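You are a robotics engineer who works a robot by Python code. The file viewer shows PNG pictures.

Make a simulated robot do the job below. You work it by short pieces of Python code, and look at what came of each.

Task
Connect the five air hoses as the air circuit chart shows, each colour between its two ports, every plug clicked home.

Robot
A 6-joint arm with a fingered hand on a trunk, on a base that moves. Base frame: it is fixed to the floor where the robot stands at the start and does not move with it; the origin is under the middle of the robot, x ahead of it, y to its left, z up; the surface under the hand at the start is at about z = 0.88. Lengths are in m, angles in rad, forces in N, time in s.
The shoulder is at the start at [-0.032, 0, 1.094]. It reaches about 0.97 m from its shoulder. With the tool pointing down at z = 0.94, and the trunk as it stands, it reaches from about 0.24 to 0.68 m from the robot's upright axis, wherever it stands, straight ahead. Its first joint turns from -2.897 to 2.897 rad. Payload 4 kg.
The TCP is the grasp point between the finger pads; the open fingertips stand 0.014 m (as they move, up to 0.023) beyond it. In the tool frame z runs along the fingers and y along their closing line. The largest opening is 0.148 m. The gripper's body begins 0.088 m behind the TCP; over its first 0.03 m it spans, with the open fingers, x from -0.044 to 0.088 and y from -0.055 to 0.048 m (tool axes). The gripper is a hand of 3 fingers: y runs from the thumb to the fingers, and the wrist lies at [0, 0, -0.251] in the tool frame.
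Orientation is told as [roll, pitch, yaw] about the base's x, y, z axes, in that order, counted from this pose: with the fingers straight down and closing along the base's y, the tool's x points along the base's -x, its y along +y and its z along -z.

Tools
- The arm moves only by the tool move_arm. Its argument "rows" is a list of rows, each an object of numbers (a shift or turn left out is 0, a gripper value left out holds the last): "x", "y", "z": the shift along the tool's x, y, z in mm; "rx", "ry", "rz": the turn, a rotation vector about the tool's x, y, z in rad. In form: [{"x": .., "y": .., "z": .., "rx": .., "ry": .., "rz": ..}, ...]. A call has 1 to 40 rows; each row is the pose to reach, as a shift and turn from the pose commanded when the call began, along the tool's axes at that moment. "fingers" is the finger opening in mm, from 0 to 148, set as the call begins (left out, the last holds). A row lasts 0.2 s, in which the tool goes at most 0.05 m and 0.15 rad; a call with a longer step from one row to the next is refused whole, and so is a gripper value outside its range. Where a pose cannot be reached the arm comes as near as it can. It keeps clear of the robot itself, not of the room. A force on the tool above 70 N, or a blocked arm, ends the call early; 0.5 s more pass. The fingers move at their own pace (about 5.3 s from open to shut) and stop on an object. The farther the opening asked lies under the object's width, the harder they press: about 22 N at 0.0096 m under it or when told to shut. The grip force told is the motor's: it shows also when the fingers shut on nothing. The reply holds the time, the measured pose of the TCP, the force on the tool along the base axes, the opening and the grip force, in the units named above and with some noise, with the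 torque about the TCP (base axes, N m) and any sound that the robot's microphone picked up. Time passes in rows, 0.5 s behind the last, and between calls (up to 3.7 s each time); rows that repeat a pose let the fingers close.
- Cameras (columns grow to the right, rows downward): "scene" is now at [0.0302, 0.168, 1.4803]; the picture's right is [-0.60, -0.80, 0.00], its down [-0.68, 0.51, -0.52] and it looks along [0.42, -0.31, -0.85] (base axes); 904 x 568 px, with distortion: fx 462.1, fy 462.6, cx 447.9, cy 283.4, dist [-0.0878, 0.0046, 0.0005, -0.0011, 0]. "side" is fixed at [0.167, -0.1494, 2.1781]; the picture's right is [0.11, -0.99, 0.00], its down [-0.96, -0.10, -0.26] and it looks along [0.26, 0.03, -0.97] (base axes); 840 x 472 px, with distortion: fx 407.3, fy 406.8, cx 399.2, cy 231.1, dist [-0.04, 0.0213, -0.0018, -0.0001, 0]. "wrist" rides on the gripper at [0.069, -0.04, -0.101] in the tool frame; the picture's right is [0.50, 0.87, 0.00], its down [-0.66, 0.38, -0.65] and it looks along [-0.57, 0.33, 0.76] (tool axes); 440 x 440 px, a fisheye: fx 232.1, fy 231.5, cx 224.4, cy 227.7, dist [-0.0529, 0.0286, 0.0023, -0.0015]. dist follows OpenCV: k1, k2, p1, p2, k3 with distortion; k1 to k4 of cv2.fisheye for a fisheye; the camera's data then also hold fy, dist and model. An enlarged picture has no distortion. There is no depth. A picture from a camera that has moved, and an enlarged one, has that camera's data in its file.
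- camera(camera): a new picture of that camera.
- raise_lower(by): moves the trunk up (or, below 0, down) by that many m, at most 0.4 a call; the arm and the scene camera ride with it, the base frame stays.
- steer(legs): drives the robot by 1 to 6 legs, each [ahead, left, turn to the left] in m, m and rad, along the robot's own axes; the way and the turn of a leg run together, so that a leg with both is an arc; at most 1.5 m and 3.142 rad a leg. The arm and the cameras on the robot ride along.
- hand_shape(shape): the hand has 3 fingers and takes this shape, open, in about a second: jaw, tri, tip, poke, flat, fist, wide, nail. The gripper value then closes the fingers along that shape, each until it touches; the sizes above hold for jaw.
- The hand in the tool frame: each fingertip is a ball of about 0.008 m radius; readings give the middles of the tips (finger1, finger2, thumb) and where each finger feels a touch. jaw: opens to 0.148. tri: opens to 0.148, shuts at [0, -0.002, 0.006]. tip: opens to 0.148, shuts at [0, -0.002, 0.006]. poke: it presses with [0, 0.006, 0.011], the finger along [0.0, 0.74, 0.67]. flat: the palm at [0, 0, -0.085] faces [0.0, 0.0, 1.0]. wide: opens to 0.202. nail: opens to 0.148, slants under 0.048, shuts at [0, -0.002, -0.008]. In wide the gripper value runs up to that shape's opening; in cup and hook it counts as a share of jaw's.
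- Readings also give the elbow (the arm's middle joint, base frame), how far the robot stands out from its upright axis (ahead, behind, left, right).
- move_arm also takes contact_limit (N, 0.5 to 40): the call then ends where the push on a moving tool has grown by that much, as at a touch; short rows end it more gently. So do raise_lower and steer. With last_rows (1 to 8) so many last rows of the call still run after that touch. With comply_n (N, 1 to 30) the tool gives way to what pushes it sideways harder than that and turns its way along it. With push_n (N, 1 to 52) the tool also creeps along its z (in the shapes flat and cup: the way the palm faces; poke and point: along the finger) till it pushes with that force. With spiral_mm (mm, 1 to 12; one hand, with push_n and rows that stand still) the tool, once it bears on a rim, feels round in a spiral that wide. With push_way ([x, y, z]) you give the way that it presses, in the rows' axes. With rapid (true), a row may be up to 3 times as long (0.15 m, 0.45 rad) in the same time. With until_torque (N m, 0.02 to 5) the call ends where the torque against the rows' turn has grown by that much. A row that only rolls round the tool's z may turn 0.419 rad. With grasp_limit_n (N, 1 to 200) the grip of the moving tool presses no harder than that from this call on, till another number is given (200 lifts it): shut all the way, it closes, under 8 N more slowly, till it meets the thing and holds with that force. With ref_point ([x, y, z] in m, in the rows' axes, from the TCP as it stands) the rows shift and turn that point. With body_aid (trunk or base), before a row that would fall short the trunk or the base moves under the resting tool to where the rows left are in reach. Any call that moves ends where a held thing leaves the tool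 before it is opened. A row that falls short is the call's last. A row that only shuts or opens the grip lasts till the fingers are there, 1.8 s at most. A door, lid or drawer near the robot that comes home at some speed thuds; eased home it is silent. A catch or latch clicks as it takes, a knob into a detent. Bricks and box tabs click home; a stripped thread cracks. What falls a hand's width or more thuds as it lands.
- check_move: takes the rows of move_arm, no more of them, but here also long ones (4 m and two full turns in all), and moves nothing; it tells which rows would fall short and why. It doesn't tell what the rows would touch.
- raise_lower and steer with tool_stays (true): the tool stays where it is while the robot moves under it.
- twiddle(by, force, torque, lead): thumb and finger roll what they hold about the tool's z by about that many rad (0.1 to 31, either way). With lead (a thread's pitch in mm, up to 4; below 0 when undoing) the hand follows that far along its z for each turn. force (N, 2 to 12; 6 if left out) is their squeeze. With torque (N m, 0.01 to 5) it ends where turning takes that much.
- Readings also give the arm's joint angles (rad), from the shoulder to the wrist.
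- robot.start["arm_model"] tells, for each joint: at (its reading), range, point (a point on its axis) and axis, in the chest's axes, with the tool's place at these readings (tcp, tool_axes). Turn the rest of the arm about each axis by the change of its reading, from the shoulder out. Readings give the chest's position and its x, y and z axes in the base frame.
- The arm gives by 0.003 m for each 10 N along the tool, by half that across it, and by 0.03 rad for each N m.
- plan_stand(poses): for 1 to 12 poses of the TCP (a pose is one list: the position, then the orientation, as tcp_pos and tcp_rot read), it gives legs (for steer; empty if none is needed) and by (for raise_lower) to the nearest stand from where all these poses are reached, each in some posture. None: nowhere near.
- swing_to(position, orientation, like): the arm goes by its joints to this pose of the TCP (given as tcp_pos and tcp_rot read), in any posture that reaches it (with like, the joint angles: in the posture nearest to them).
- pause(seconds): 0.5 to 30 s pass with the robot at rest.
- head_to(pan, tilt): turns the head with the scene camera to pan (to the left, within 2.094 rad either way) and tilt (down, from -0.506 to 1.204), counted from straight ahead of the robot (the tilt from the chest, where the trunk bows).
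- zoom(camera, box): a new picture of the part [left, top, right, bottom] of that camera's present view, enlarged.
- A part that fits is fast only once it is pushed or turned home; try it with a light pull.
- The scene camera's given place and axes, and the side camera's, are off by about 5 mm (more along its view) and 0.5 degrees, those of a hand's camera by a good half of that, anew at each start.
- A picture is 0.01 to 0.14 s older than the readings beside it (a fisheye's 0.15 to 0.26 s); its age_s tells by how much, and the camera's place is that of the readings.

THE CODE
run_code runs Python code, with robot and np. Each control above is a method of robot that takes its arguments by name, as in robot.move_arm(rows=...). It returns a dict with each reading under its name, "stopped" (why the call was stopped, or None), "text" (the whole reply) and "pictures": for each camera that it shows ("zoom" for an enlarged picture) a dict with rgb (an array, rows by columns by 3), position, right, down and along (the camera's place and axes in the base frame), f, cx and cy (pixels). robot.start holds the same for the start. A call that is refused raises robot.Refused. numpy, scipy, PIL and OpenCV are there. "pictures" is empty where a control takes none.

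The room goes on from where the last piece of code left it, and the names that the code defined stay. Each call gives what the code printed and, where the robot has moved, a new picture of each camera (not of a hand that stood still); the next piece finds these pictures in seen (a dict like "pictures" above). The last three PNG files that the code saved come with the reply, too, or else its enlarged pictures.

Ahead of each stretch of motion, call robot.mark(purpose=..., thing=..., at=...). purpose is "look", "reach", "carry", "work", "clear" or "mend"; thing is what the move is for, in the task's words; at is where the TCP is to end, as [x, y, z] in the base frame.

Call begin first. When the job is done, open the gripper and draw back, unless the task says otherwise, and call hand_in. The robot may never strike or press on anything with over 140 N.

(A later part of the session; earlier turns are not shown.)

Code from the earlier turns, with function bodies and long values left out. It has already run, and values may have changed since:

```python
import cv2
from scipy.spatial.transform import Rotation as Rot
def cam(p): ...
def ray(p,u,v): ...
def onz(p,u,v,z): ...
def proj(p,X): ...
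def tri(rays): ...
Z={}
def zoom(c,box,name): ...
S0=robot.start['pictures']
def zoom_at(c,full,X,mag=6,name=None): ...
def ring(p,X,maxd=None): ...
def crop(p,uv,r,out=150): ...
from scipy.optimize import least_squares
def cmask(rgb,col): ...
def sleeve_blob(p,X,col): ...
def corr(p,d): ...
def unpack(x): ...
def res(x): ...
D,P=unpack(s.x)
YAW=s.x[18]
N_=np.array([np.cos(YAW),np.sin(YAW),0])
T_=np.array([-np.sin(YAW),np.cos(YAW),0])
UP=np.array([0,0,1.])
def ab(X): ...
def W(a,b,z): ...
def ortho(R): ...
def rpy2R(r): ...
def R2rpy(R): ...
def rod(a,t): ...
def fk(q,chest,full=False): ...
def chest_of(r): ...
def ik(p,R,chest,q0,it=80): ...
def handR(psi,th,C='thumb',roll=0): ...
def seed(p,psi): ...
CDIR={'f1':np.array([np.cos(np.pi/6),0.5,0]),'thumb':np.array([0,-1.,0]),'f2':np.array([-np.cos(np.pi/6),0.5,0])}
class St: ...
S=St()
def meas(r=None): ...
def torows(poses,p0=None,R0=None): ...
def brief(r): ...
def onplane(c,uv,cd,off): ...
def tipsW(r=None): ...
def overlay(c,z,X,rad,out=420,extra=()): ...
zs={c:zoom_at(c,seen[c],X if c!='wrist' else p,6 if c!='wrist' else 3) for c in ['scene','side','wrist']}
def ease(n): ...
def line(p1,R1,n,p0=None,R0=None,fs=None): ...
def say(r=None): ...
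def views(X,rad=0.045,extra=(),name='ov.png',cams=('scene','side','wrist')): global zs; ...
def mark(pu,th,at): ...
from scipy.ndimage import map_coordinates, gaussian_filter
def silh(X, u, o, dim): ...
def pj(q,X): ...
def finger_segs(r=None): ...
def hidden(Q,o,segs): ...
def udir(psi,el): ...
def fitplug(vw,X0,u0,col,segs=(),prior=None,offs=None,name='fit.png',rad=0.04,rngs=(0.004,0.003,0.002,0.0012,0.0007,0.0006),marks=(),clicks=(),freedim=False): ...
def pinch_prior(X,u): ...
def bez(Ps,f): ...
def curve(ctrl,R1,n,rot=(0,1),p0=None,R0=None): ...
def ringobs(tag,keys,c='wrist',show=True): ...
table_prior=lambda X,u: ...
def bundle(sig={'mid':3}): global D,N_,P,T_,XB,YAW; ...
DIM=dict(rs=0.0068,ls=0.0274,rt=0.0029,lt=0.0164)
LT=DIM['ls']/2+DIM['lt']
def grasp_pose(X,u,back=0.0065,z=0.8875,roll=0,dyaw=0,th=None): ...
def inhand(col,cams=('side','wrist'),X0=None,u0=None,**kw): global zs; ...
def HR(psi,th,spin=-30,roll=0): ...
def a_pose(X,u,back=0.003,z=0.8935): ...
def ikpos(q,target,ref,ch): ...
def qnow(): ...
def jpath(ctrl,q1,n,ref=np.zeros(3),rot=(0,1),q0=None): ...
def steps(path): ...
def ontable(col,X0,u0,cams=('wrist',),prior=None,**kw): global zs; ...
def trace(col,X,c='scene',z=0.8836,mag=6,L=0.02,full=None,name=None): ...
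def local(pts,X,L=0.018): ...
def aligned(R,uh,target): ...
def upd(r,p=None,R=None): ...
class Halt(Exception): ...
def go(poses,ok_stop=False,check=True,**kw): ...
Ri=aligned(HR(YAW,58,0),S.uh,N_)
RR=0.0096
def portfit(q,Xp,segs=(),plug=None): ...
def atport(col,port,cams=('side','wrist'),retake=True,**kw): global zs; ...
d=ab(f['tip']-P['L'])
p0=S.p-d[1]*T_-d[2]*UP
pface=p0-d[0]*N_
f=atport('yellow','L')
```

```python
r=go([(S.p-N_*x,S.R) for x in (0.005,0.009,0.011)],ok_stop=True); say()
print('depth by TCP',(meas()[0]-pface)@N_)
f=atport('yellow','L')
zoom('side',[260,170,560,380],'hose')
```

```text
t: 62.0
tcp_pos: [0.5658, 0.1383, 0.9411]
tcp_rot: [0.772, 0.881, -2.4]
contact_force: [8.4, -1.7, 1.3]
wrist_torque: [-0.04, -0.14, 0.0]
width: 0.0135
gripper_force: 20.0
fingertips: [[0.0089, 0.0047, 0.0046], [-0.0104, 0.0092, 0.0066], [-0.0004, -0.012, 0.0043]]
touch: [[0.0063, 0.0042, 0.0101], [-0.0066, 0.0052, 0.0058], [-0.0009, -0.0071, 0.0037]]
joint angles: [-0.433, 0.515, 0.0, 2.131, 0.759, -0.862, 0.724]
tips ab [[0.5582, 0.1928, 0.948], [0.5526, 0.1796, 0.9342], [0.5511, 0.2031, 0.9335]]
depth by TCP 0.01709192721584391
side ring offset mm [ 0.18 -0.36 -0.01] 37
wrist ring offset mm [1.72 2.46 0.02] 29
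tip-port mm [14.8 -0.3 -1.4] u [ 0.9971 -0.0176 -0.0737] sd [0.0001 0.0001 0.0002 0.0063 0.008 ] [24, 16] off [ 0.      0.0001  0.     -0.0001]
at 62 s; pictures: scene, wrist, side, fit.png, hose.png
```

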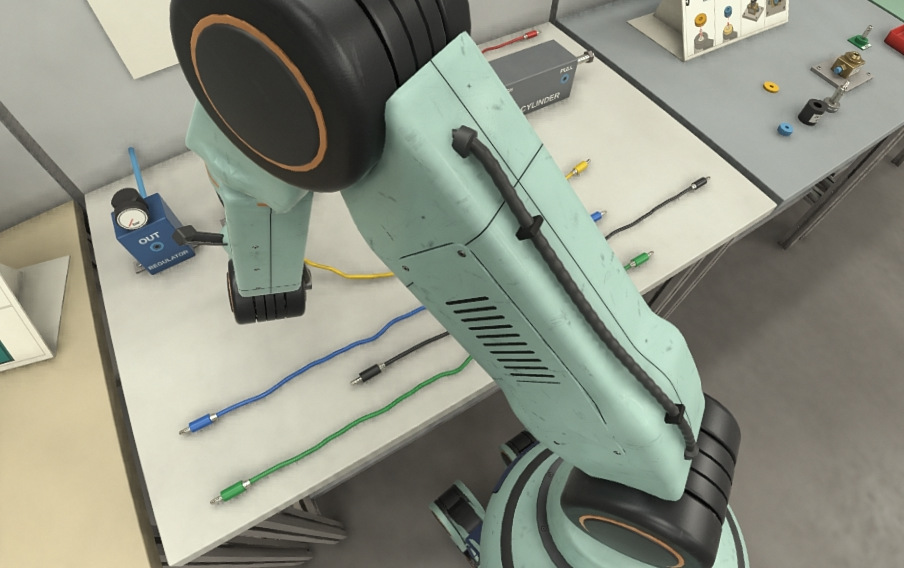

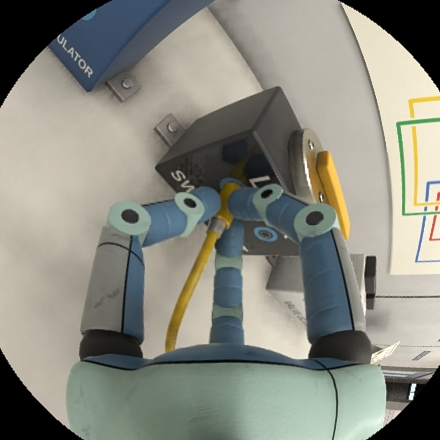

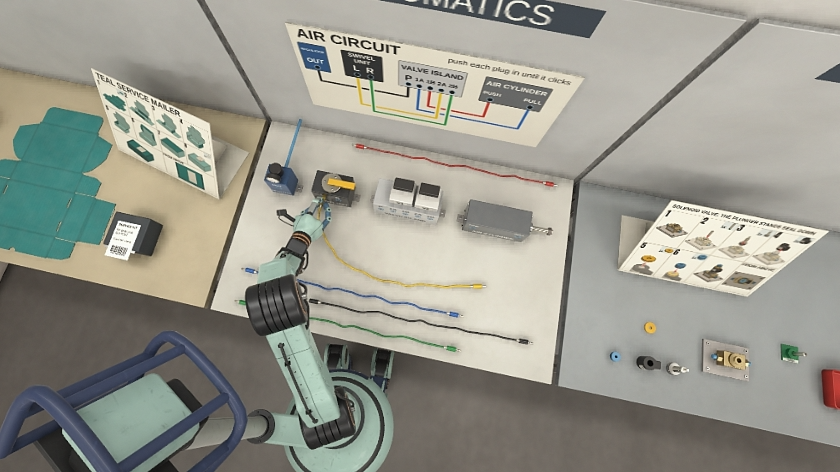

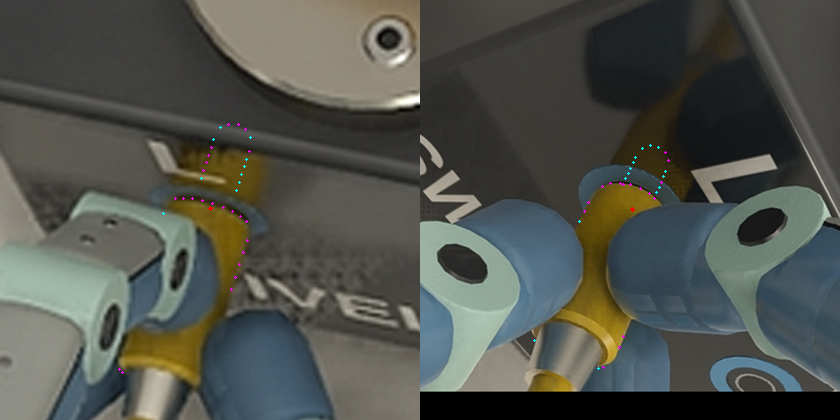

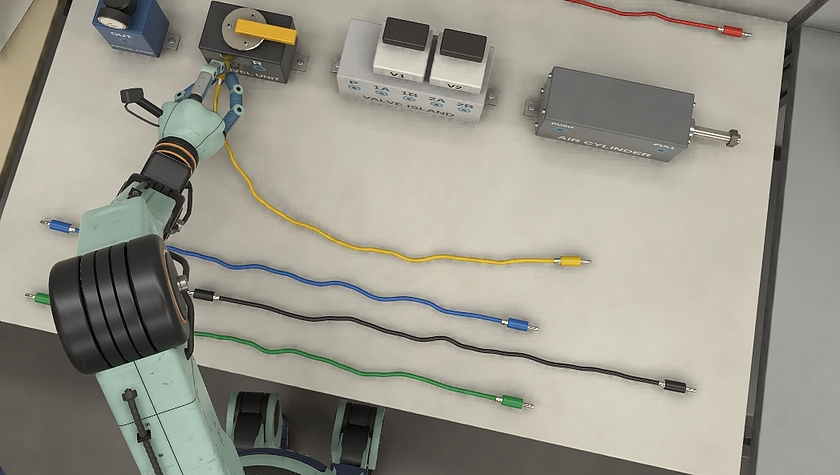

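```python
BOX={'reg':((0.575,0.305,0.88),(0.64,0.38,1.022)),'swivel':((0.575,0.095,0.88),(0.65,0.227,1.0)),'valve':((0.575,-0.184,0.88),(0.666,0.027,0.968)),'V12':((0.59,-0.175,0.96),(0.666,-0.02,1.013)),'cyl':((0.575,-0.47,0.88),(0.657,-0.27,0.969)),'rod':((0.605,-0.54,0.91),(0.63,-0.47,0.945)),'wall':((0.838,-2,0),(1,2,2.5)),'table':((0.155,-2,0.84),(0.84,2,0.8805))}
def spheres(p,R,q=None,ch=None,rr=0.02):
    out=[]
    for nm,c in CDIR.items():
        pts=[c*rr+UP*0.006,c*(rr+0.014)+UP*-0.011,c*(0.036+0.7*rr)+UP*-0.040,c*0.039+UP*-0.087]
        out+=[(nm+str(i),p+R@x,r_) for i,(x,r_) in enumerate(zip(pts,(0.0085,0.0095,0.011,0.013)))]
    out+=[('palm',p+R@[0,0,-0.108],0.047),('cam',p+R@[0.075,-0.043,-0.108],0.018),('neck',p+R@[0,0,-0.18],0.04),('wrist',p+R@[0,0,-0.251],0.06)]
    if q is not None:
        el=fk(q,ch,True)[2][2]; w=p+R@[0,0,-0.251]; out+=[('fore',w+(el-w)*f,0.06) for f in (.25,.5,.75,1)]
    return out
def clear(path,rr=0.02,skip=(),ch=None,q0=None):
    ch=ch or chest_of(S.r); q=qnow() if q0 is None else q0; best={}; qs=[]
    for i,(p,R) in enumerate(path):
        q,e=ik(p,R,ch,q); qs.append(q)
        for nm,c,r_ in spheres(p,R,q,ch,rr):
            c=ab(c)
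            for b,(lo,hi) in BOX.items():
                d=np.linalg.norm(np.maximum(0,np.maximum(np.array(lo)-c,c-np.array(hi))))-r_
                if b not in best or d<best[b][0]: best[b]=(round(float(d),4),nm,i)
    qs=np.array(qs); print('clear',{b:v for b,v in best.items() if v[0]<0.03},'steps',np.round(steps(path),3),'\n q min',np.round(qs.min(0),2),'max',np.round(qs.max(0),2)); return best
fl=corr(seen['scene'],D['scene']); X0=onz(corr(Z['hose'],D['side']),571,261,0.8872); print(ab(X0))
f=ontable('yellow',X0,udir(YAW-np.radians(80),0),('side',)); PLUG=f
def leave():
    return [(S.p+0.002*N_,S.R),(S.p+0.003*N_,S.R),(S.p+0.002*N_+0.001*UP,S.R)]
pg,Rg=grasp_pose(PLUG['X'],PLUG['u'],back=0.007,z=0.8880)
lv=leave(); p0=lv[-1][0]
path=lv+curve([p0+0.06*UP-0.025*N_,p0+0.10*UP-0.05*N_,W(0.50,-0.15,1.0),pg+0.07*UP,pg+0.014*UP],Rg,24,rot=(0.1,0.95),p0=p0)
clear(path)
```

```text
[ 0.4026 -0.3504  0.8872]
on table [ 0.4029 -0.3487  0.8872] [ 0.1863 -0.9825  0.0072] [0.0001 0.0001] [54]
clear {'swivel': (0.004, 'f10', 1), 'table': (0.0102, 'thumb0', 26)} steps [0.058 0.098] 
 q min [-0.49  0.23  0.    2.12  0.76 -0.89  0.51] max [ 0.43  0.52  0.    2.33  1.34 -0.74  0.73]
at 62 s; pictures: fit.png
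```

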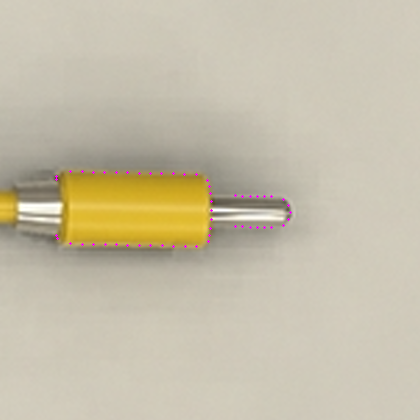

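```python
def curve(ctrl,R1,n=None,rot=(0,1),p0=None,R0=None,v=0.04,w=0.13):
    p0=S.p if p0 is None else p0; R0=S.R if R0 is None else R0
    wv=Rot.from_matrix(R0.T@R1).as_rotvec(); fs=np.linspace(0,1,200); pts=np.array([bez([p0]+list(ctrl),f) for f in fs])
    s_=np.r_[0,np.cumsum(np.linalg.norm(np.diff(pts,axis=0),axis=1))]
    if n is None: n=int(np.ceil(max(3,1.5*s_[-1]/v,1.5*np.linalg.norm(wv)/(rot[1]-rot[0])/w,np.sqrt(6*s_[-1]/0.012))))
    out=[]
    for t,f in zip(np.arange(1,n+1)/n,ease(n)):
        g=np.clip((t-rot[0])/(rot[1]-rot[0]),0,1); g=g*g*(3-2*g)
        out.append((bez([p0]+list(ctrl),np.interp(f*s_[-1],s_,fs)),R0@Rot.from_rotvec(wv*g).as_matrix()))
    return out
def release(thing,opening=24):
    p1=S.p+0.035*UP-0.012*N_
    mark('clear',thing,p1)
    return go([(S.p+0.002*N_,S.R),(S.p+0.002*N_,S.R),(S.p+0.001*N_+0.002*UP,S.R),(S.p-0.002*N_+0.010*UP,S.R),(S.p-0.006*N_+0.022*UP,S.R),(p1,S.R)],fingers=opening)
r=release('yellow hose plug in port L'); say()
path=curve([S.p+0.05*UP-0.04*N_,W(0.50,-0.15,1.0),pg+0.07*UP,pg+0.014*UP],Rg,rot=(0.05,0.95)); clear(path)
mark('reach','yellow hose, right plug',pg)
r=go(path); say()
f=ontable('yellow',PLUG['X'],PLUG['u'],('wrist',))
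```

```text
t: 63.8
tcp_pos: [0.5463, 0.1397, 0.9737]
tcp_rot: [0.766, 0.877, -2.405]
contact_force: [0.2, -0.4, -0.4]
wrist_torque: [0.0, 0.03, 0.04]
width: 0.0229
gripper_force: 0.2
fingertips: [[0.0165, 0.0095, 0.0058], [-0.0174, 0.0109, 0.0061], [0.0, -0.0188, 0.0061]]
joint angles: [-0.459, 0.408, 0.0, 2.183, 0.827, -0.826, 0.656]
tips ab [[0.5439, 0.1916, 0.9879], [0.5299, 0.1743, 0.9623], [0.5321, 0.2086, 0.9626]]
clear {'swivel': (0.0212, 'f10', 0), 'table': (0.0102, 'thumb0', 21)} steps [0.04 0.1 ] 
 q min [-0.46  0.23  0.    2.12  0.82 -0.84  0.57] max [ 0.43  0.52  0.    2.36  1.37 -0.76  0.66]
t: 68.4
tcp_pos: [0.3673, -0.38, 0.9152]
tcp_rot: [0.615, 0.793, 2.449]
contact_force: [-0.2, 0.7, 0.4]
wrist_torque: [0.0, -0.04, 0.01]
width: 0.0229
gripper_force: 0.1
fingertips: [[0.0165, 0.0095, 0.0058], [-0.0174, 0.0109, 0.0061], [0.0, -0.0188, 0.0061]]
joint angles: [0.435, 0.511, 0.0, 2.122, 1.33, -0.761, 0.639]
tips ab [[0.4056, -0.3576, 0.9275], [0.3849, -0.3452, 0.9037], [0.4187, -0.3388, 0.9041]]
on table [ 0.4027 -0.3467  0.8872] [ 0.1843 -0.9829  0.0016] [-0. -0.] [27]
at 68 s; pictures: scene, wrist, side, fit.png
```

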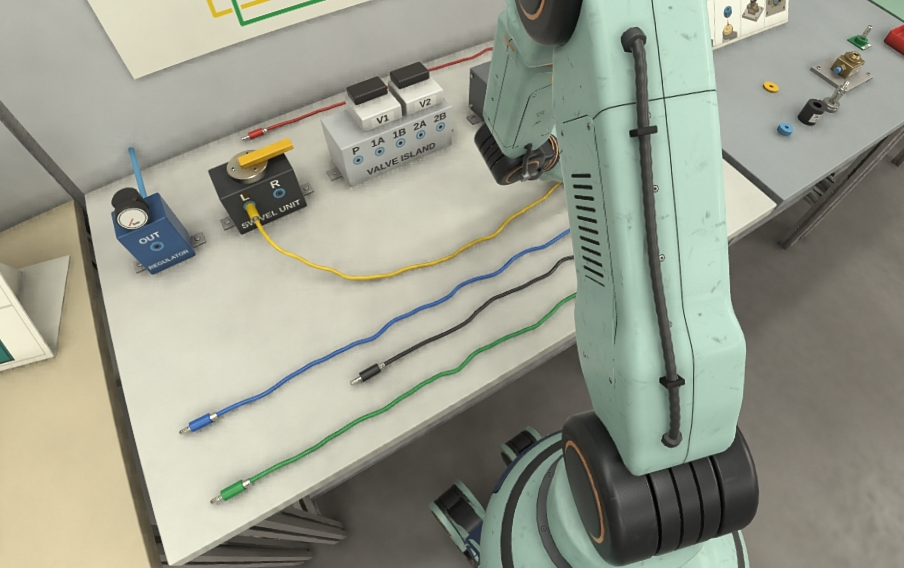

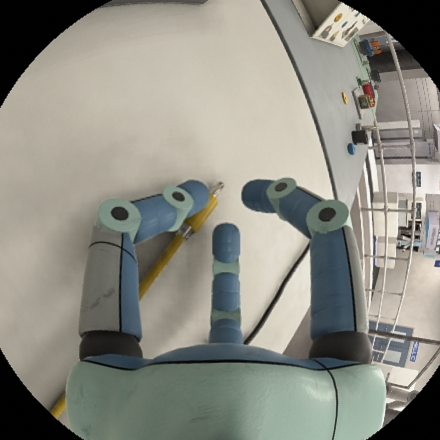

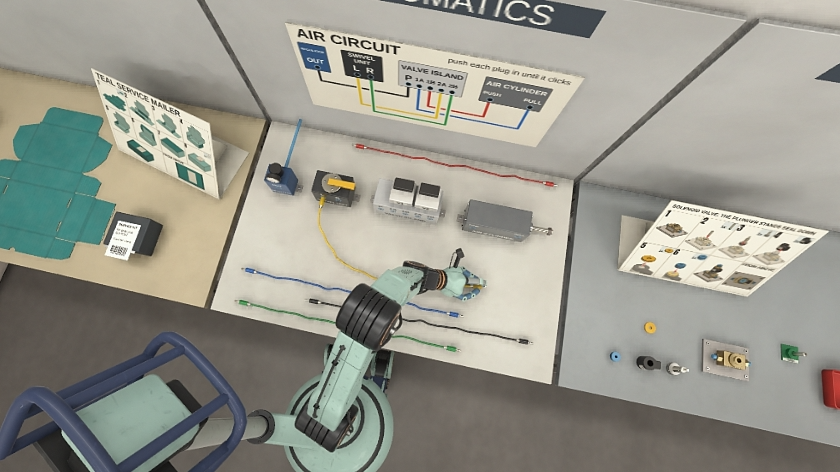

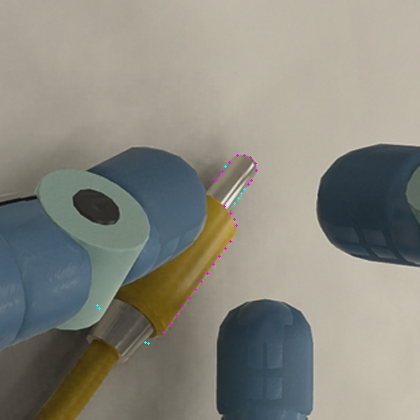

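```python
def sync(kp=0.8,kr=0.5):
    p,R=meas(); e=Rot.from_matrix(S.R.T@R).as_rotvec(); print('sync mm',np.round(ab(p-S.p)*1000,1),np.round(e,3))
    S.p=S.p+kp*(p-S.p); S.R=S.R@Rot.from_rotvec(kr*e).as_matrix()
def pinch(f,thing,**kw):
    pg,Rg=grasp_pose(f['X'],f['u'],back=0.007,z=0.8880,**kw)
    mark('reach',thing,pg)
    r=go(line(pg,Rg,4,fs=[0.35,0.7,0.9,1])); print('down',r['contact_force'],[np.round(ab(t),4).tolist() for t in tipsW()])
    if not 2<r['contact_force'][2]<16: say(); raise Halt('table force')
    r=go([(S.p,S.R)],fingers=12,grasp_limit_n=3); say()
    if r['gripper_force']<1.5: raise Halt('no grip')
    S.Xh=np.array([-0.004,-0.002,0.0125]); S.uh=np.array([0.5,0.295,0.814])
def tracefull(col,fl,c,z=0.8836):
    q=corr(fl,D[c]); m=cmask(fl['rgb'],col); vv,uu=np.nonzero(m)
    K=np.array([[q['f'],0,q['cx']],[0,q['fy'],q['cy']],[0,0,1.]]); n=cv2.undistortPoints(np.c_[uu,vv].astype(float)[:,None],K,np.array(q['dist'],float))[:,0]
    d=np.outer(n[:,0],q['right'])+np.outer(n[:,1],q['down'])+q['along']
    return q['position']+d*((z-q['position'][2])/d[:,2])[:,None]
def hdg(u): return round(float(np.degrees(np.arctan2(u@T_,u@N_))),1)
pts=tracefull('blue',S0['scene'],'scene')
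for b in np.arange(-0.26,-0.14,0.015): X,u=local(pts,W(0.30,b,0.8836)); print(ab(X),hdg(-u))
sync(); PLUG=f
pinch(f,'yellow hose, right plug')
Xs,us=local(pts,W(0.30,-0.215,0.8836),0.025); us=-us
ps,Rs=grasp_pose(Xs,us,back=0.007,z=0.8878)
mark('carry','yellow hose, right plug',ps)
path=curve([S.p+0.035*UP,S.p+0.035*UP,ps+0.03*UP,ps+0.014*UP],Rs); clear(path)
r=go(path); say()
f=inhand('yellow',('side','wrist'))
pw=trace('blue',Xs+0.03*us,c='wrist',mag=3)
for s_ in (0.02,0.03): X,u=local(pw,Xs+s_*us,0.010); X2,u2=local(pts,Xs+s_*us,0.010); print(ab(X),hdg(-u),ab(X2),hdg(-u2))
print(ab(Xs),hdg(us))
```

```text
[ 0.303  -0.26    0.8836] -89.2
[ 0.3026 -0.2449  0.8836] -88.4
[ 0.3017 -0.2299  0.8836] -85.0
[ 0.3003 -0.215   0.8836] -84.0
[ 0.2991 -0.2     0.8836] -87.1
[ 0.2997 -0.185   0.8836] -97.0
[ 0.3023 -0.1706  0.8836] -103.8
[ 0.3048 -0.1554  0.8836] -94.6
sync mm [ 1.2 -0.3  4.3] [0.005 0.004 0.002]
down [0.0, -0.1, 6.1] [[0.4055, -0.3552, 0.9127], [0.3859, -0.3432, 0.8902], [0.4178, -0.3362, 0.8902]]
t: 70.5
tcp_pos: [0.3678, -0.3779, 0.8978]
tcp_rot: [0.622, 0.791, 2.452]
contact_force: [0.9, 0.2, 2.4]
mean force: [1.16, 0.48, 4.29]
wrist_torque: [0.0, -0.03, -0.02]
width: 0.0152
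gripper_force: 3.0
fingertips: [[0.0102, 0.0053, 0.0039], [-0.012, 0.0088, 0.0062], [-0.0003, -0.0142, 0.0052]]
touch: [-, [-0.0101, 0.0021, 0.0066], [-0.0039, -0.0118, 0.01]]
joint angles: [0.424, 0.555, 0.0, 2.115, 1.312, -0.777, 0.679]
tips ab [[0.4053, -0.3496, 0.905], [0.3899, -0.3443, 0.8893], [0.4149, -0.3379, 0.8888]]
clear {'table': (0.0015, 'f20', 0)} steps [0.028 0.013] 
 q min [ 0.1   0.38  0.    2.11  1.33 -0.94  0.62] max [ 0.42  0.54  0.    2.46  1.57 -0.77  0.89]
t: 72.9
tcp_pos: [0.2772, -0.236, 0.9108]
tcp_rot: [0.624, 0.787, 2.359]
contact_force: [1.0, 0.2, -0.4]
wrist_torque: [0.01, -0.04, 0.0]
width: 0.0134
gripper_force: 3.4
fingertips: [[0.0093, 0.0044, 0.0034], [-0.0129, 0.0076, 0.0065], [0.0008, -0.0149, 0.006]]
touch: [-, [-0.01, 0.0022, 0.0064], [-0.0035, -0.0098, 0.007]]
joint angles: [0.099, 0.393, 0.0, 2.461, 1.573, -0.941, 0.883]
tips ab [[0.3006, -0.2163, 0.9173], [0.2861, -0.2101, 0.9011], [0.3123, -0.2075, 0.9018]]
plug [ 0.299  -0.2167  0.9015] u [ 0.1174 -0.9929 -0.0216] tip [ 0.3026 -0.2466  0.9009] rel pinch [-0.0001 -0.0079  0.0001] off [ 0.0012 -0.0021  0.0001  0.0001] [23, 27] | hand [-0.0025 -0.0006  0.0126] [0.4922 0.2576 0.8315]
code32:14: RuntimeWarning: Mean of empty slice.
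  k=pts[np.linalg.norm(pts[:,:2]-X[:2],axis=1)<L]; m=k.mean(0); u=np.linalg.svd(k-m,full_matrices=False)[2][0]; X=m+u*((X-m)@u)
numpy/_core/_methods.py:136: RuntimeWarning: invalid value encountered in divide
  ret = um.true_divide(
Traceback (most recent call last):
  File "code44", line 30, in <module>
    for s_ in (0.02,0.03): X,u=local(pw,Xs+s_*us,0.010); X2,u2=local(pts,Xs+s_*us,0.010); print(ab(X),hdg(-u),ab(X2),hdg(-u2))
                               ~~~~~^^^^^^^^^^^^^^^^^^^
  File "code32", line 14, in local
    k=pts[np.linalg.norm(pts[:,:2]-X[:2],axis=1)<L]; m=k.mean(0); u=np.linalg.svd(k-m,full_matrices=False)[2][0]; X=m+u*((X-m)@u)
                                                                    ~~~~~~~~~~~~~~~~~~~~~~~~~~~~~~~~~~~~~~~~~^^^
IndexError: index 0 is out of bounds for axis 0 with size 0
at 73 s; pictures: scene, wrist, side, fit.png
```

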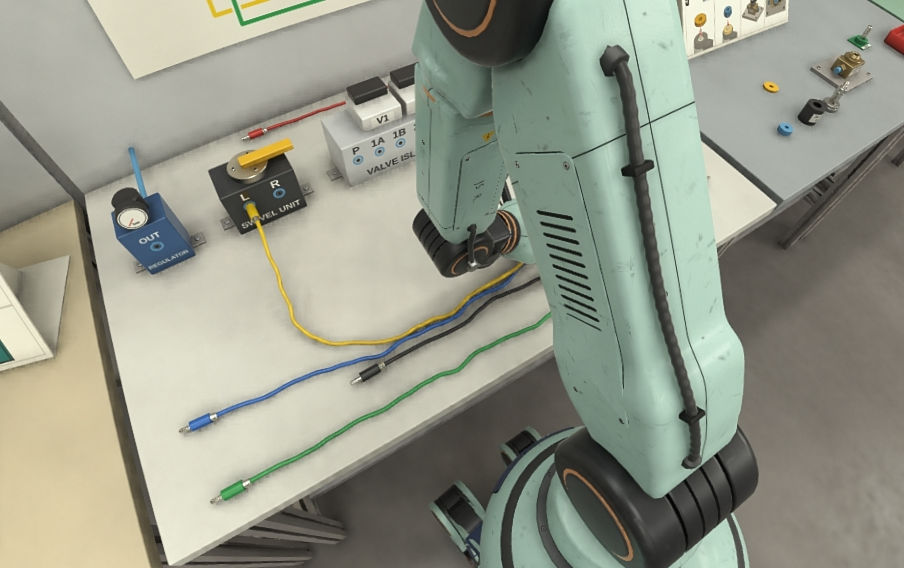

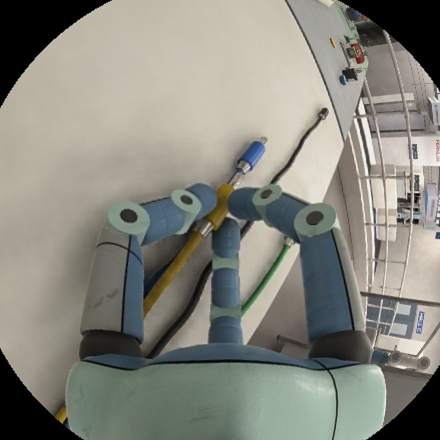

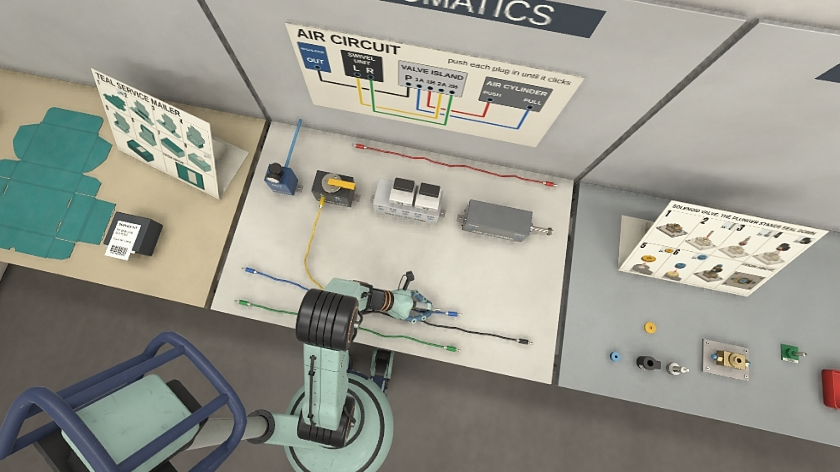

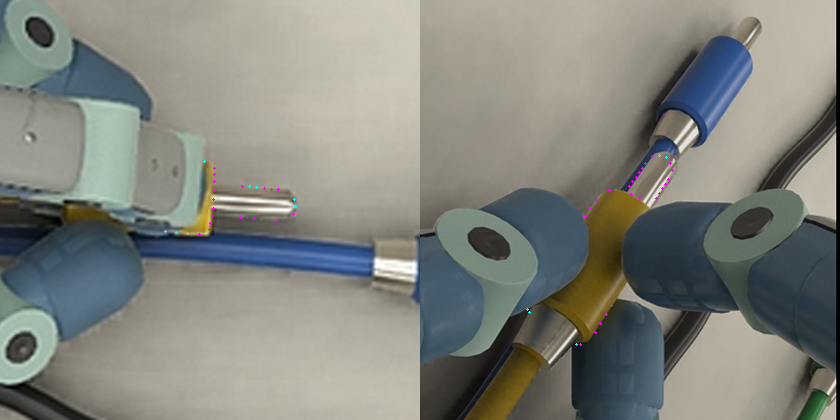

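```python
def tracez(col,zz,c,z=0.8836,off=(0,0),X=None):
    q=corr(zz,D[c])
    if X is not None:
        s_=q['f']/((X-q['position'])@q['along']); q['cx']+=off[0]*s_; q['cy']+=off[1]*s_
    m=cmask(zz['rgb'],col); vv,uu=np.nonzero(m)
    d=np.outer((uu-q['cx'])/q['f'],q['right'])+np.outer((vv-q['cy'])/q['f'],q['down'])+q['along']
    return q['position']+d*((z-q['position'][2])/d[:,2])[:,None]
def profile(pts,X,u,ss,wid=0.02):
    l=np.cross(UP,u); l/=np.linalg.norm(l); uu=np.cross(l,UP); s_=(pts-X)@uu; t=(pts-X)@l; out=[]
    for s0 in ss:
        k=(abs(s_-s0)<0.002)&(abs(t)<wid)
        if k.sum()>8: lo,hi=np.percentile(t[k],[3,97]); out.append((round(s0*1000),round((lo+hi)*500,1),round((hi-lo)*1000,1)))
    return [tuple(float(v) for v in o) for o in out]
ss=np.arange(-0.05,0.056,0.01)
print('side',profile(tracez('blue',zs['side'],'side',off=f['off'][:2],X=f['X']),f['X'],f['u'],ss))
print('wrist',profile(pw,f['X'],f['u'],ss))
```

```text
side [(-50.0, -7.5, 3.4), (-40.0, -10.4, 3.9), (-30.0, -11.1, 2.1), (10.0, -8.5, 3.6), (20.0, -7.7, 4.9), (30.0, -7.6, 5.2), (40.0, -7.7, 5.2)]
wrist [(40.0, -7.8, 0.8), (50.0, -10.5, 4.7)]
at 73 s; pictures: none, as the robot has not moved
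```

```python
def over(col,supcol,ss=np.arange(-0.03,0.056,0.01),cams=('side','wrist')):
    f=inhand(col,cams)
    pr={}
    for i,c in enumerate(cams):
        pr[c]=profile(tracez(supcol,zs[c],c,off=f['off'][2*i:2*i+2],X=f['X']),f['X'],f['u'],ss); print(c,pr[c])
    f['pr']=pr; return f
def seat(col,thing,lat=0.0,dyaw=0.0,cams=('side','wrist')):
    p,R=meas(); u=R@S.uh; l=np.cross(UP,u); l/=np.linalg.norm(l)
    p1=S.p+lat*l; R1=rod(UP,dyaw)@S.R; p2=p1.copy(); p2[2]=0.8945
    mark('work',thing,p2)
    r=go(curve([p1-0.002*UP,p1-0.003*UP,p2],R1,8,rot=(0,0.4))); say()
    f=inhand(col,cams,X0=meas()[0]+meas()[1]@np.array([0.0003,0.0015,0.0112]),name='fit0.png')
    t=tipsW()
    if (f['X']-(t[1]+t[2])/2)[2]<0.0018: raise Halt('not seated')
    r=go([(S.p,S.R)],fingers=0,grasp_limit_n=12); say()
    S.Xh=np.array([0.0,0.0005,0.0122]); S.uh=np.array([0.425,0.2,0.883]); S.uh/=np.linalg.norm(S.uh)
sync()
l=np.cross(UP,f['u'])
r=go(line(S.p-0.0095*l-0.004*UP,S.R,3))
f=over('yellow','blue')
```

```text
sync mm [-0.7  0.3  0.1] [-0.002 -0.    -0.003]
plug [ 0.2914 -0.2173  0.895 ] u [ 0.094  -0.992  -0.0846] tip [ 0.2942 -0.2472  0.8925] rel pinch [ 0.0014 -0.0079 -0.0024] off [ 0.0004 -0.0008 -0.     -0.    ] [27, 27] | hand [-0.0035 -0.0029  0.0142] [0.4344 0.2508 0.8651]
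side [(30.0, 1.5, 4.6), (40.0, 1.8, 5.3)]
wrist [(20.0, 1.8, 1.2), (30.0, -0.0, 4.7), (40.0, -0.5, 5.9), (50.0, -0.7, 5.0)]
at 74 s; pictures: scene, wrist, side, fit.png
```

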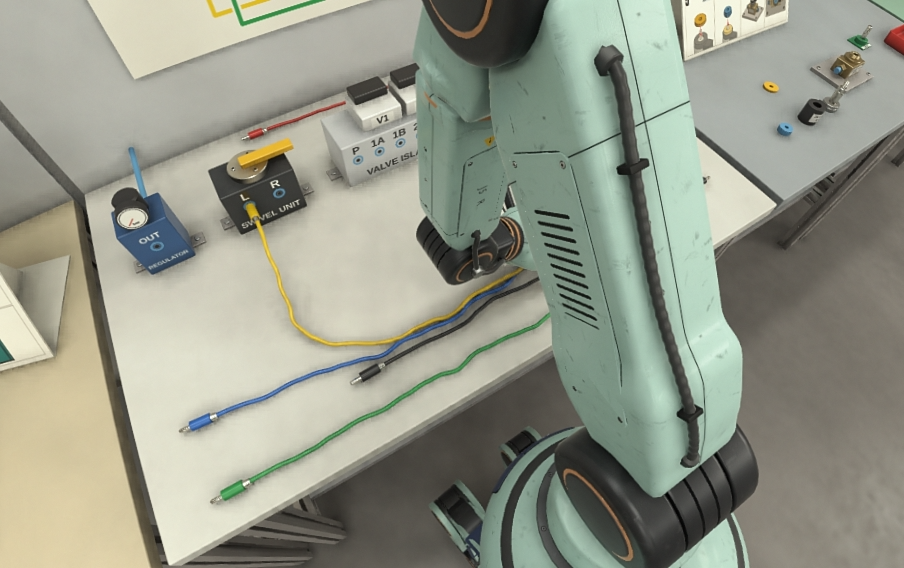

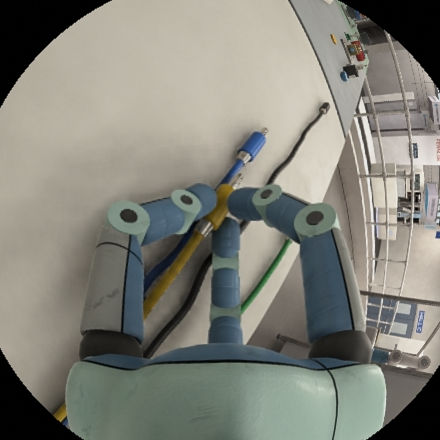

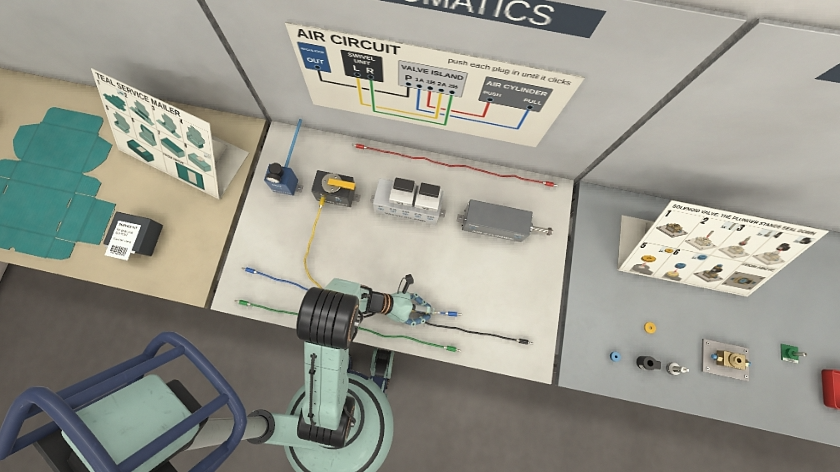

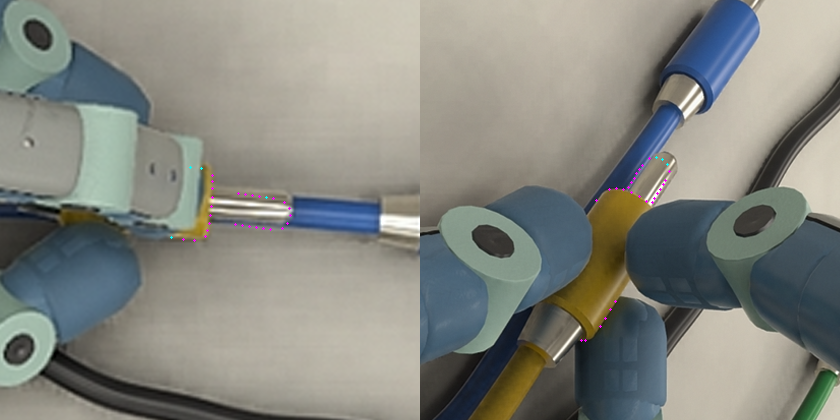

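```python
seat('yellow','yellow hose, right plug')
def to_port(port,ctrl,thing,rot=(0.15,0.97),stand=0.012,dry=False,**kw):
    Ri=aligned(HR(YAW,60,0),S.uh,N_); pe=P[port]-stand*N_-Ri@(S.Xh+LT*S.uh)
    path=curve(list(ctrl)+[pe-0.04*N_,pe],Ri,rot=rot,**kw); clear(path,rr=0.013)
    if dry: return path
    mark('carry',thing,pe); r=go(path); say(); sync(); return r
to_port('2A',[S.p+0.06*UP,W(0.40,-0.21,0.95),W(0.48,-0.13,0.945)],'yellow hose, right plug',v=0.03)
f=inhand('yellow',name=None); f=atport('yellow','2A')
```

```text
t: 75.5
tcp_pos: [0.2684, -0.2371, 0.8979]
tcp_rot: [0.627, 0.788, 2.359]
contact_force: [2.2, 2.2, 11.0]
wrist_torque: [0.05, 0.01, -0.12]
width: 0.0135
gripper_force: 3.3
fingertips: [[0.0093, 0.0044, 0.0034], [-0.0085, 0.0096, 0.0051], [0.0004, -0.0144, 0.0043]]
touch: [-, [-0.007, 0.0042, 0.0056], [-0.0042, -0.0114, 0.0111]]
joint angles: [0.099, 0.436, 0.0, 2.477, 1.532, -0.941, 0.955]
tips ab [[0.292, -0.2182, 0.9044], [0.278, -0.2136, 0.8929], [0.3029, -0.2082, 0.8898]]
plug [ 0.2903 -0.2181  0.8896] u [ 0.1287 -0.983  -0.1313] tip [ 0.2942 -0.2477  0.8857] rel pinch [-0.0001 -0.0072 -0.0017] off [ 0.0004 -0.0001  0.      0.    ] [21, 24] | hand [-0.0021 -0.0004  0.0116] [0.4157 0.1963 0.8881]
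Traceback (most recent call last):
  File "code47", line 2, in <module>
    seat('yellow','yellow hose, right plug')
    ~~~~^^^^^^^^^^^^^^^^^^^^^^^^^^^^^^^^^^^^
  File "code46", line 15, in seat
    if (f['X']-(t[1]+t[2])/2)[2]<0.0018: raise Halt('not seated')
                                         ^^^^^^^^^^^^^^^^^^^^^^^^
Halt: not seated
at 76 s; pictures: scene, wrist, side, fit0.png
```

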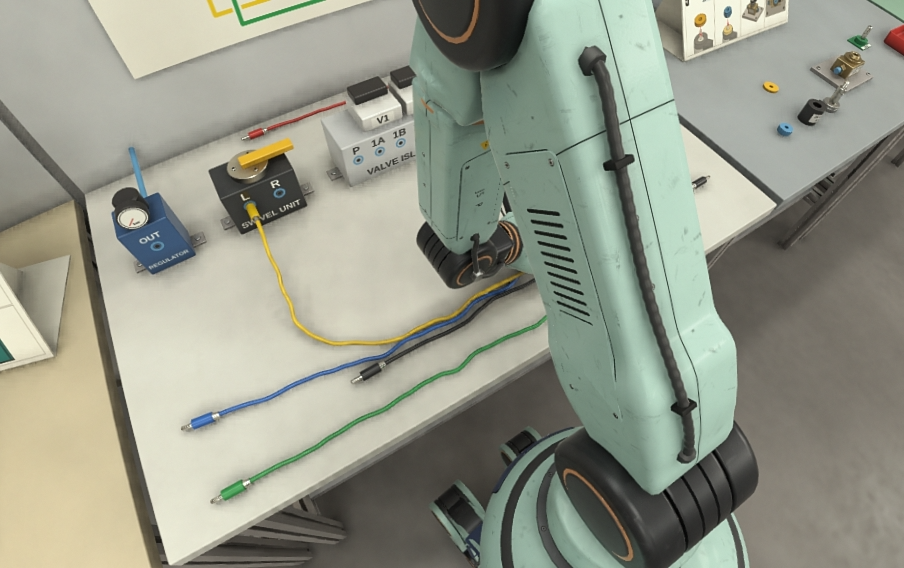

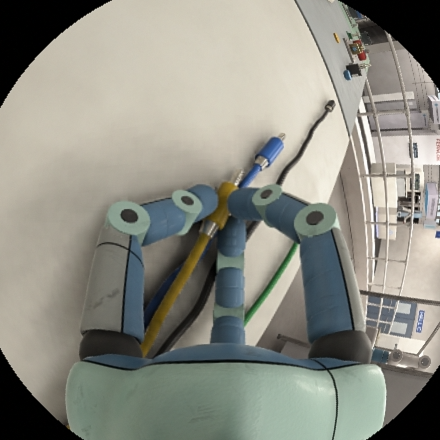

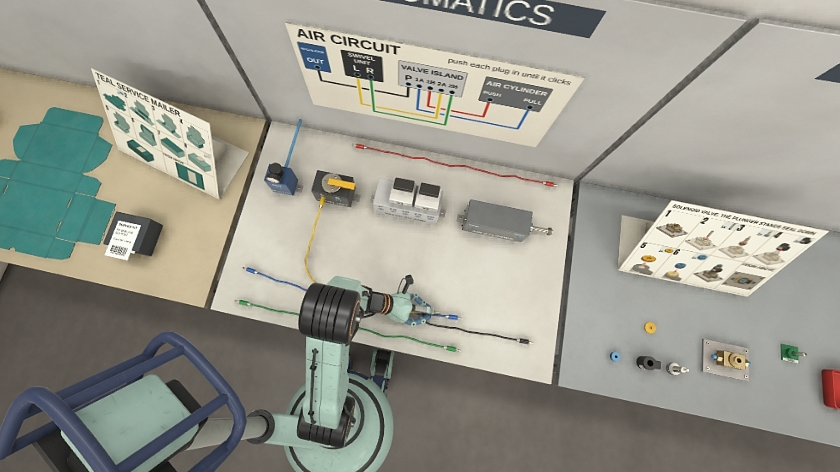

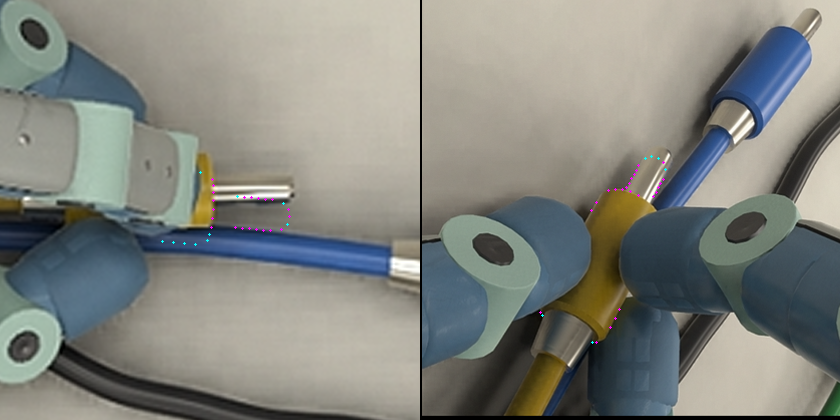

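```python
X0=onz(corr(seen['wrist'],D['wrist']),269,152,0.8872)
SUP=ontable('blue',X0,udir(YAW-np.radians(90),0),('side','wrist'),name='fit0.png')
def hover(SUP,thing,lift=0.035,h=0.019,flip=False,ctrl=None,**kw):
    ps,Rs=grasp_pose(SUP['X'],SUP['u']*(-1 if flip else 1),back=0.006,z=0.8885)
    mark('carry',thing,ps+0.007*UP)
    path=curve((ctrl or [S.p+lift*UP,S.p+lift*UP,ps+0.04*UP])+[ps+h*UP],Rs,**kw); clear(path,rr=0.015)
    r=go(path); say(); sync()
def overplug(col,supcol,SUP,cams=('side','wrist')):
    f=inhand(col,cams,name='fit0.png',rad=0.045)
    l=np.cross(UP,f['u']); d=SUP['X']-f['X']; t=tipsW()
    print('support rel. plug: along %.1f lateral %.1f (rel. pinch %.1f) yaw %.1f'%(d@f['u']*1e3,d@l*1e3,(SUP['X']-(t[1]+t[2])/2)@l*1e3,hdg(SUP['u'])-hdg(f['u'])))
    return f
S.Xh=np.array([-0.003,-0.0015,0.0122]); S.uh=np.array([0.48,0.24,0.844]); S.uh/=np.linalg.norm(S.uh)
hover(SUP,'yellow hose, right plug')
f=overplug('yellow','blue',SUP)
```

```text
on table [ 0.2877 -0.2906  0.8873] [ 0.0714 -0.997   0.0294] [ 0.0005 -0.0039  0.0001  0.0001] [49, 44]
clear {'table': (0.0004, 'thumb0', 0)} steps [0.019 0.004] 
 q min [ 0.1   0.33  0.    2.45  1.36 -0.94  0.83] max [ 0.35  0.43  0.    2.49  1.56 -0.87  0.96]
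t: 77.7
tcp_pos: [0.2571, -0.3125, 0.9177]
tcp_rot: [0.62, 0.792, 2.339]
contact_force: [0.7, 0.0, -1.3]
wrist_torque: [-0.03, -0.01, -0.01]
width: 0.0131
gripper_force: 2.7
fingertips: [[0.0093, 0.0044, 0.0034], [-0.0115, 0.0087, 0.0055], [0.0002, -0.0148, 0.0058]]
touch: [-, [-0.0089, 0.0032, 0.0058], [-0.0028, -0.0091, 0.0065]]
joint angles: [0.346, 0.387, 0.0, 2.457, 1.353, -0.871, 0.888]
tips ab [[0.2879, -0.2944, 0.9242], [0.2733, -0.2882, 0.9099], [0.2994, -0.2855, 0.9085]]
sync mm [-0.8 -1.1  1.3] [ 0.004  0.005 -0.001]
plug [ 0.2873 -0.2954  0.906 ] u [ 0.0765 -0.9922 -0.0988] tip [ 0.2896 -0.3253  0.903 ] rel pinch [ 0.001  -0.0086 -0.0032] off [-0.     -0.0001 -0.     -0.    ] [9, 28] | hand [-0.0035 -0.0022  0.0146] [0.422  0.2446 0.873 ]
support rel. plug: along -2.9 lateral 0.8 (rel. pinch 1.1) yaw -0.3
at 78 s; pictures: scene, wrist, side, fit0.png
```

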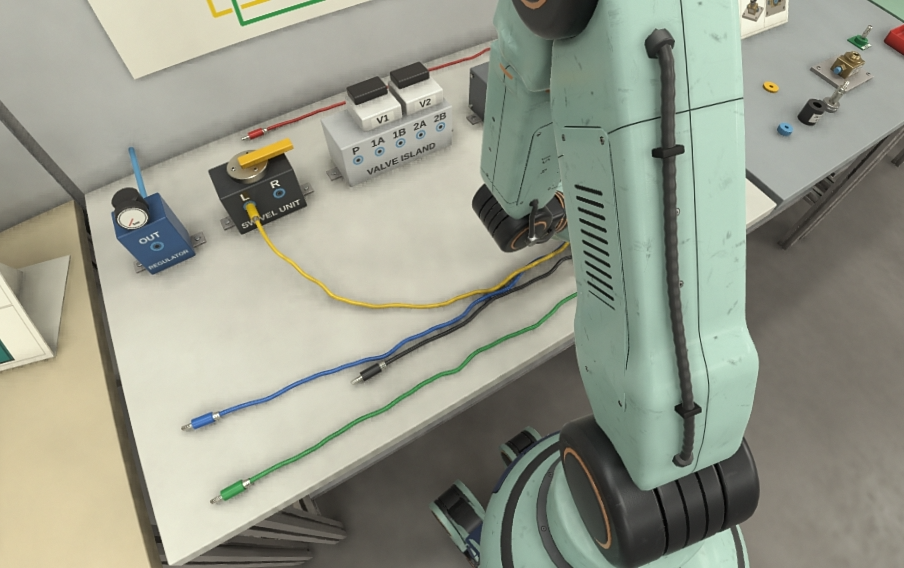

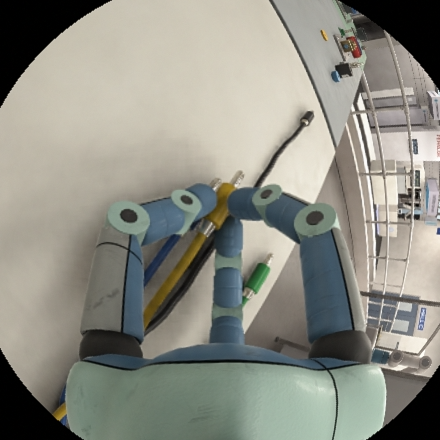

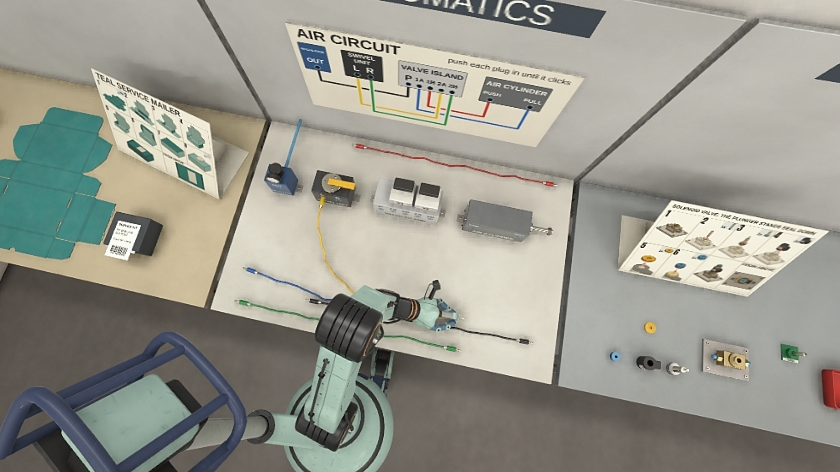

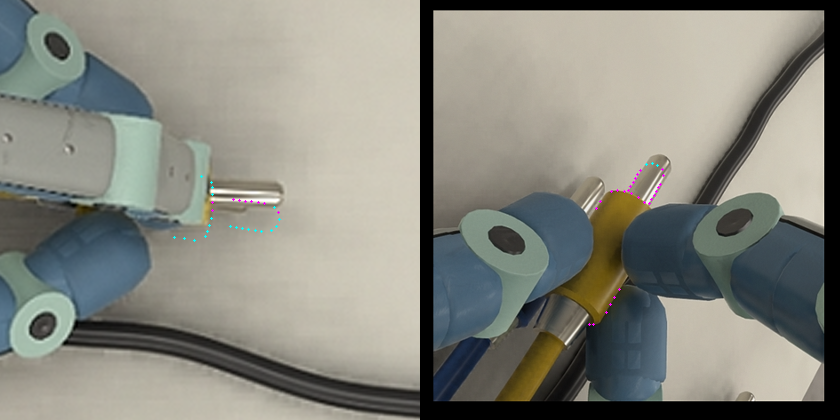

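```python
SOFF={'side':np.zeros(2),'scene':np.zeros(2),'wrist':np.zeros(2)}
def coarse(q,X0,u0,col,segs,rng=0.006):
    # 2D shift of a view that best lays the modelled sleeve on its colour
    rgb=q['rgb']; m=cmask(rgb,col).astype(float)
    if col=='black':
        l=cv2.cvtColor(rgb,cv2.COLOR_RGB2LAB).astype(float); m=((l[...,0]<75)&(np.abs(l[...,2]-129)<7)).astype(float)
    sc=q['f']/((X0-q['position'])@q['along']); m=gaussian_filter(m,0.0004*sc)
    sl=[a for a in silh(X0,u0,q['position'],DIM) if a[2] in 'se']
    vis=np.array([not hidden(a[0],q['position'],segs) for a in sl])
    Q=np.array([a[0] for a in sl]); Nn=np.array([a[1] for a in sl])
    ui=pj(q,(Q-0.001*Nn)); uo=pj(q,Q+0.001*Nn)
    g=np.linspace(-rng,rng,31)*sc; O=np.stack(np.meshgrid(g,g),-1).reshape(-1,1,2)
    smp=lambda p_: map_coordinates(m,[p_[...,1],p_[...,0]],order=1,mode='nearest')
    score=smp(ui+O).sum(1)-1.5*smp(uo+O).sum(1)-0.08*(np.linalg.norm(O[:,0],axis=1)/sc/0.001)**2
    return O[np.argmax(score),0]/sc,sc
def shifted(c,X0,u0,col,segs):
    q=corr(zs[c],D[c])
    if c=='wrist': return q,np.zeros(2)
    o,sc=coarse(q,X0,u0,col,segs); q['cx']+=o[0]*sc; q['cy']+=o[1]*sc
    return q,o
def inhand(col,cams=('side','wrist'),X0=None,u0=None,retake=True,**kw):
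    global zs
    p,R=meas(); X0=p+R@S.Xh if X0 is None else X0; u0=R@S.uh if u0 is None else u0
    if retake:
        zs={}
        for c in cams:
            fl=robot.camera(camera=c)['pictures'][c]; zs[c]=zoom_at(c,fl,X0+0.012*u0,6 if c!='wrist' else 3.5)
    sg=finger_segs(); vo=[shifted(c,X0,u0,col,sg) for c in zs]
    f=fitplug([v[0] for v in vo],X0,u0,col,sg,pinch_prior,offs=[0.002 if c!='wrist' else 0.0002 for c in zs],**kw)
    f['off']=f['off']+np.ravel([v[1] for v in vo])
    S.Xh=R.T@(f['X']-p); S.uh=R.T@f['u']; t=tipsW(); m=(t[1]+t[2])/2; al=(f['X']-m)@f['u']; f['deep']=(f['X']-al*f['u']-m)[2]
    print('plug',ab(f['X']),'u',ab(f['u']),'tip',ab(f['tip']),'ahead of pinch %.1f above %.1f'%(al*1e3,f['deep']*1e3),'off',f['off'],f['n'],'| hand',S.Xh,S.uh)
    return f
p2=S.p+0.002*T_; p2[2]=0.9025
mark('work','yellow hose, right plug',p2)
r=go(line(p2,S.R,8)); say()
f=inhand('yellow',X0=meas()[0]+meas()[1]@np.array([0.0,0.001,0.0115]))
```

```text
t: 79.5
tcp_pos: [0.259, -0.309, 0.9053]
tcp_rot: [0.623, 0.799, 2.338]
contact_force: [-0.5, -1.2, 12.9]
wrist_torque: [-0.13, -0.04, 0.01]
width: 0.0141
gripper_force: 2.7
fingertips: [[0.0112, 0.0066, 0.0037], [-0.009, 0.0115, 0.0055], [-0.0003, -0.0144, 0.0052]]
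touch: [[0.0074, 0.0061, 0.0121], [-0.0064, 0.005, 0.0046], [-0.0039, -0.0115, 0.0101]]
joint angles: [0.332, 0.428, 0.0, 2.454, 1.335, -0.89, 0.937]
tips ab [[0.2886, -0.2926, 0.9139], [0.2738, -0.2866, 0.9004], [0.3003, -0.2813, 0.8963]]
plug [ 0.288  -0.294   0.9005] u [ 0.1547 -0.988  -0.0006] tip [ 0.2927 -0.3237  0.9005] ahead of pinch 10.0 above 2.1 off [ 0.     -0.0023  0.0001  0.    ] [20, 30] | hand [0.0019 0.0021 0.0124] [0.5286 0.2119 0.822 ]
at 80 s; pictures: scene, wrist, side, fit.png
```

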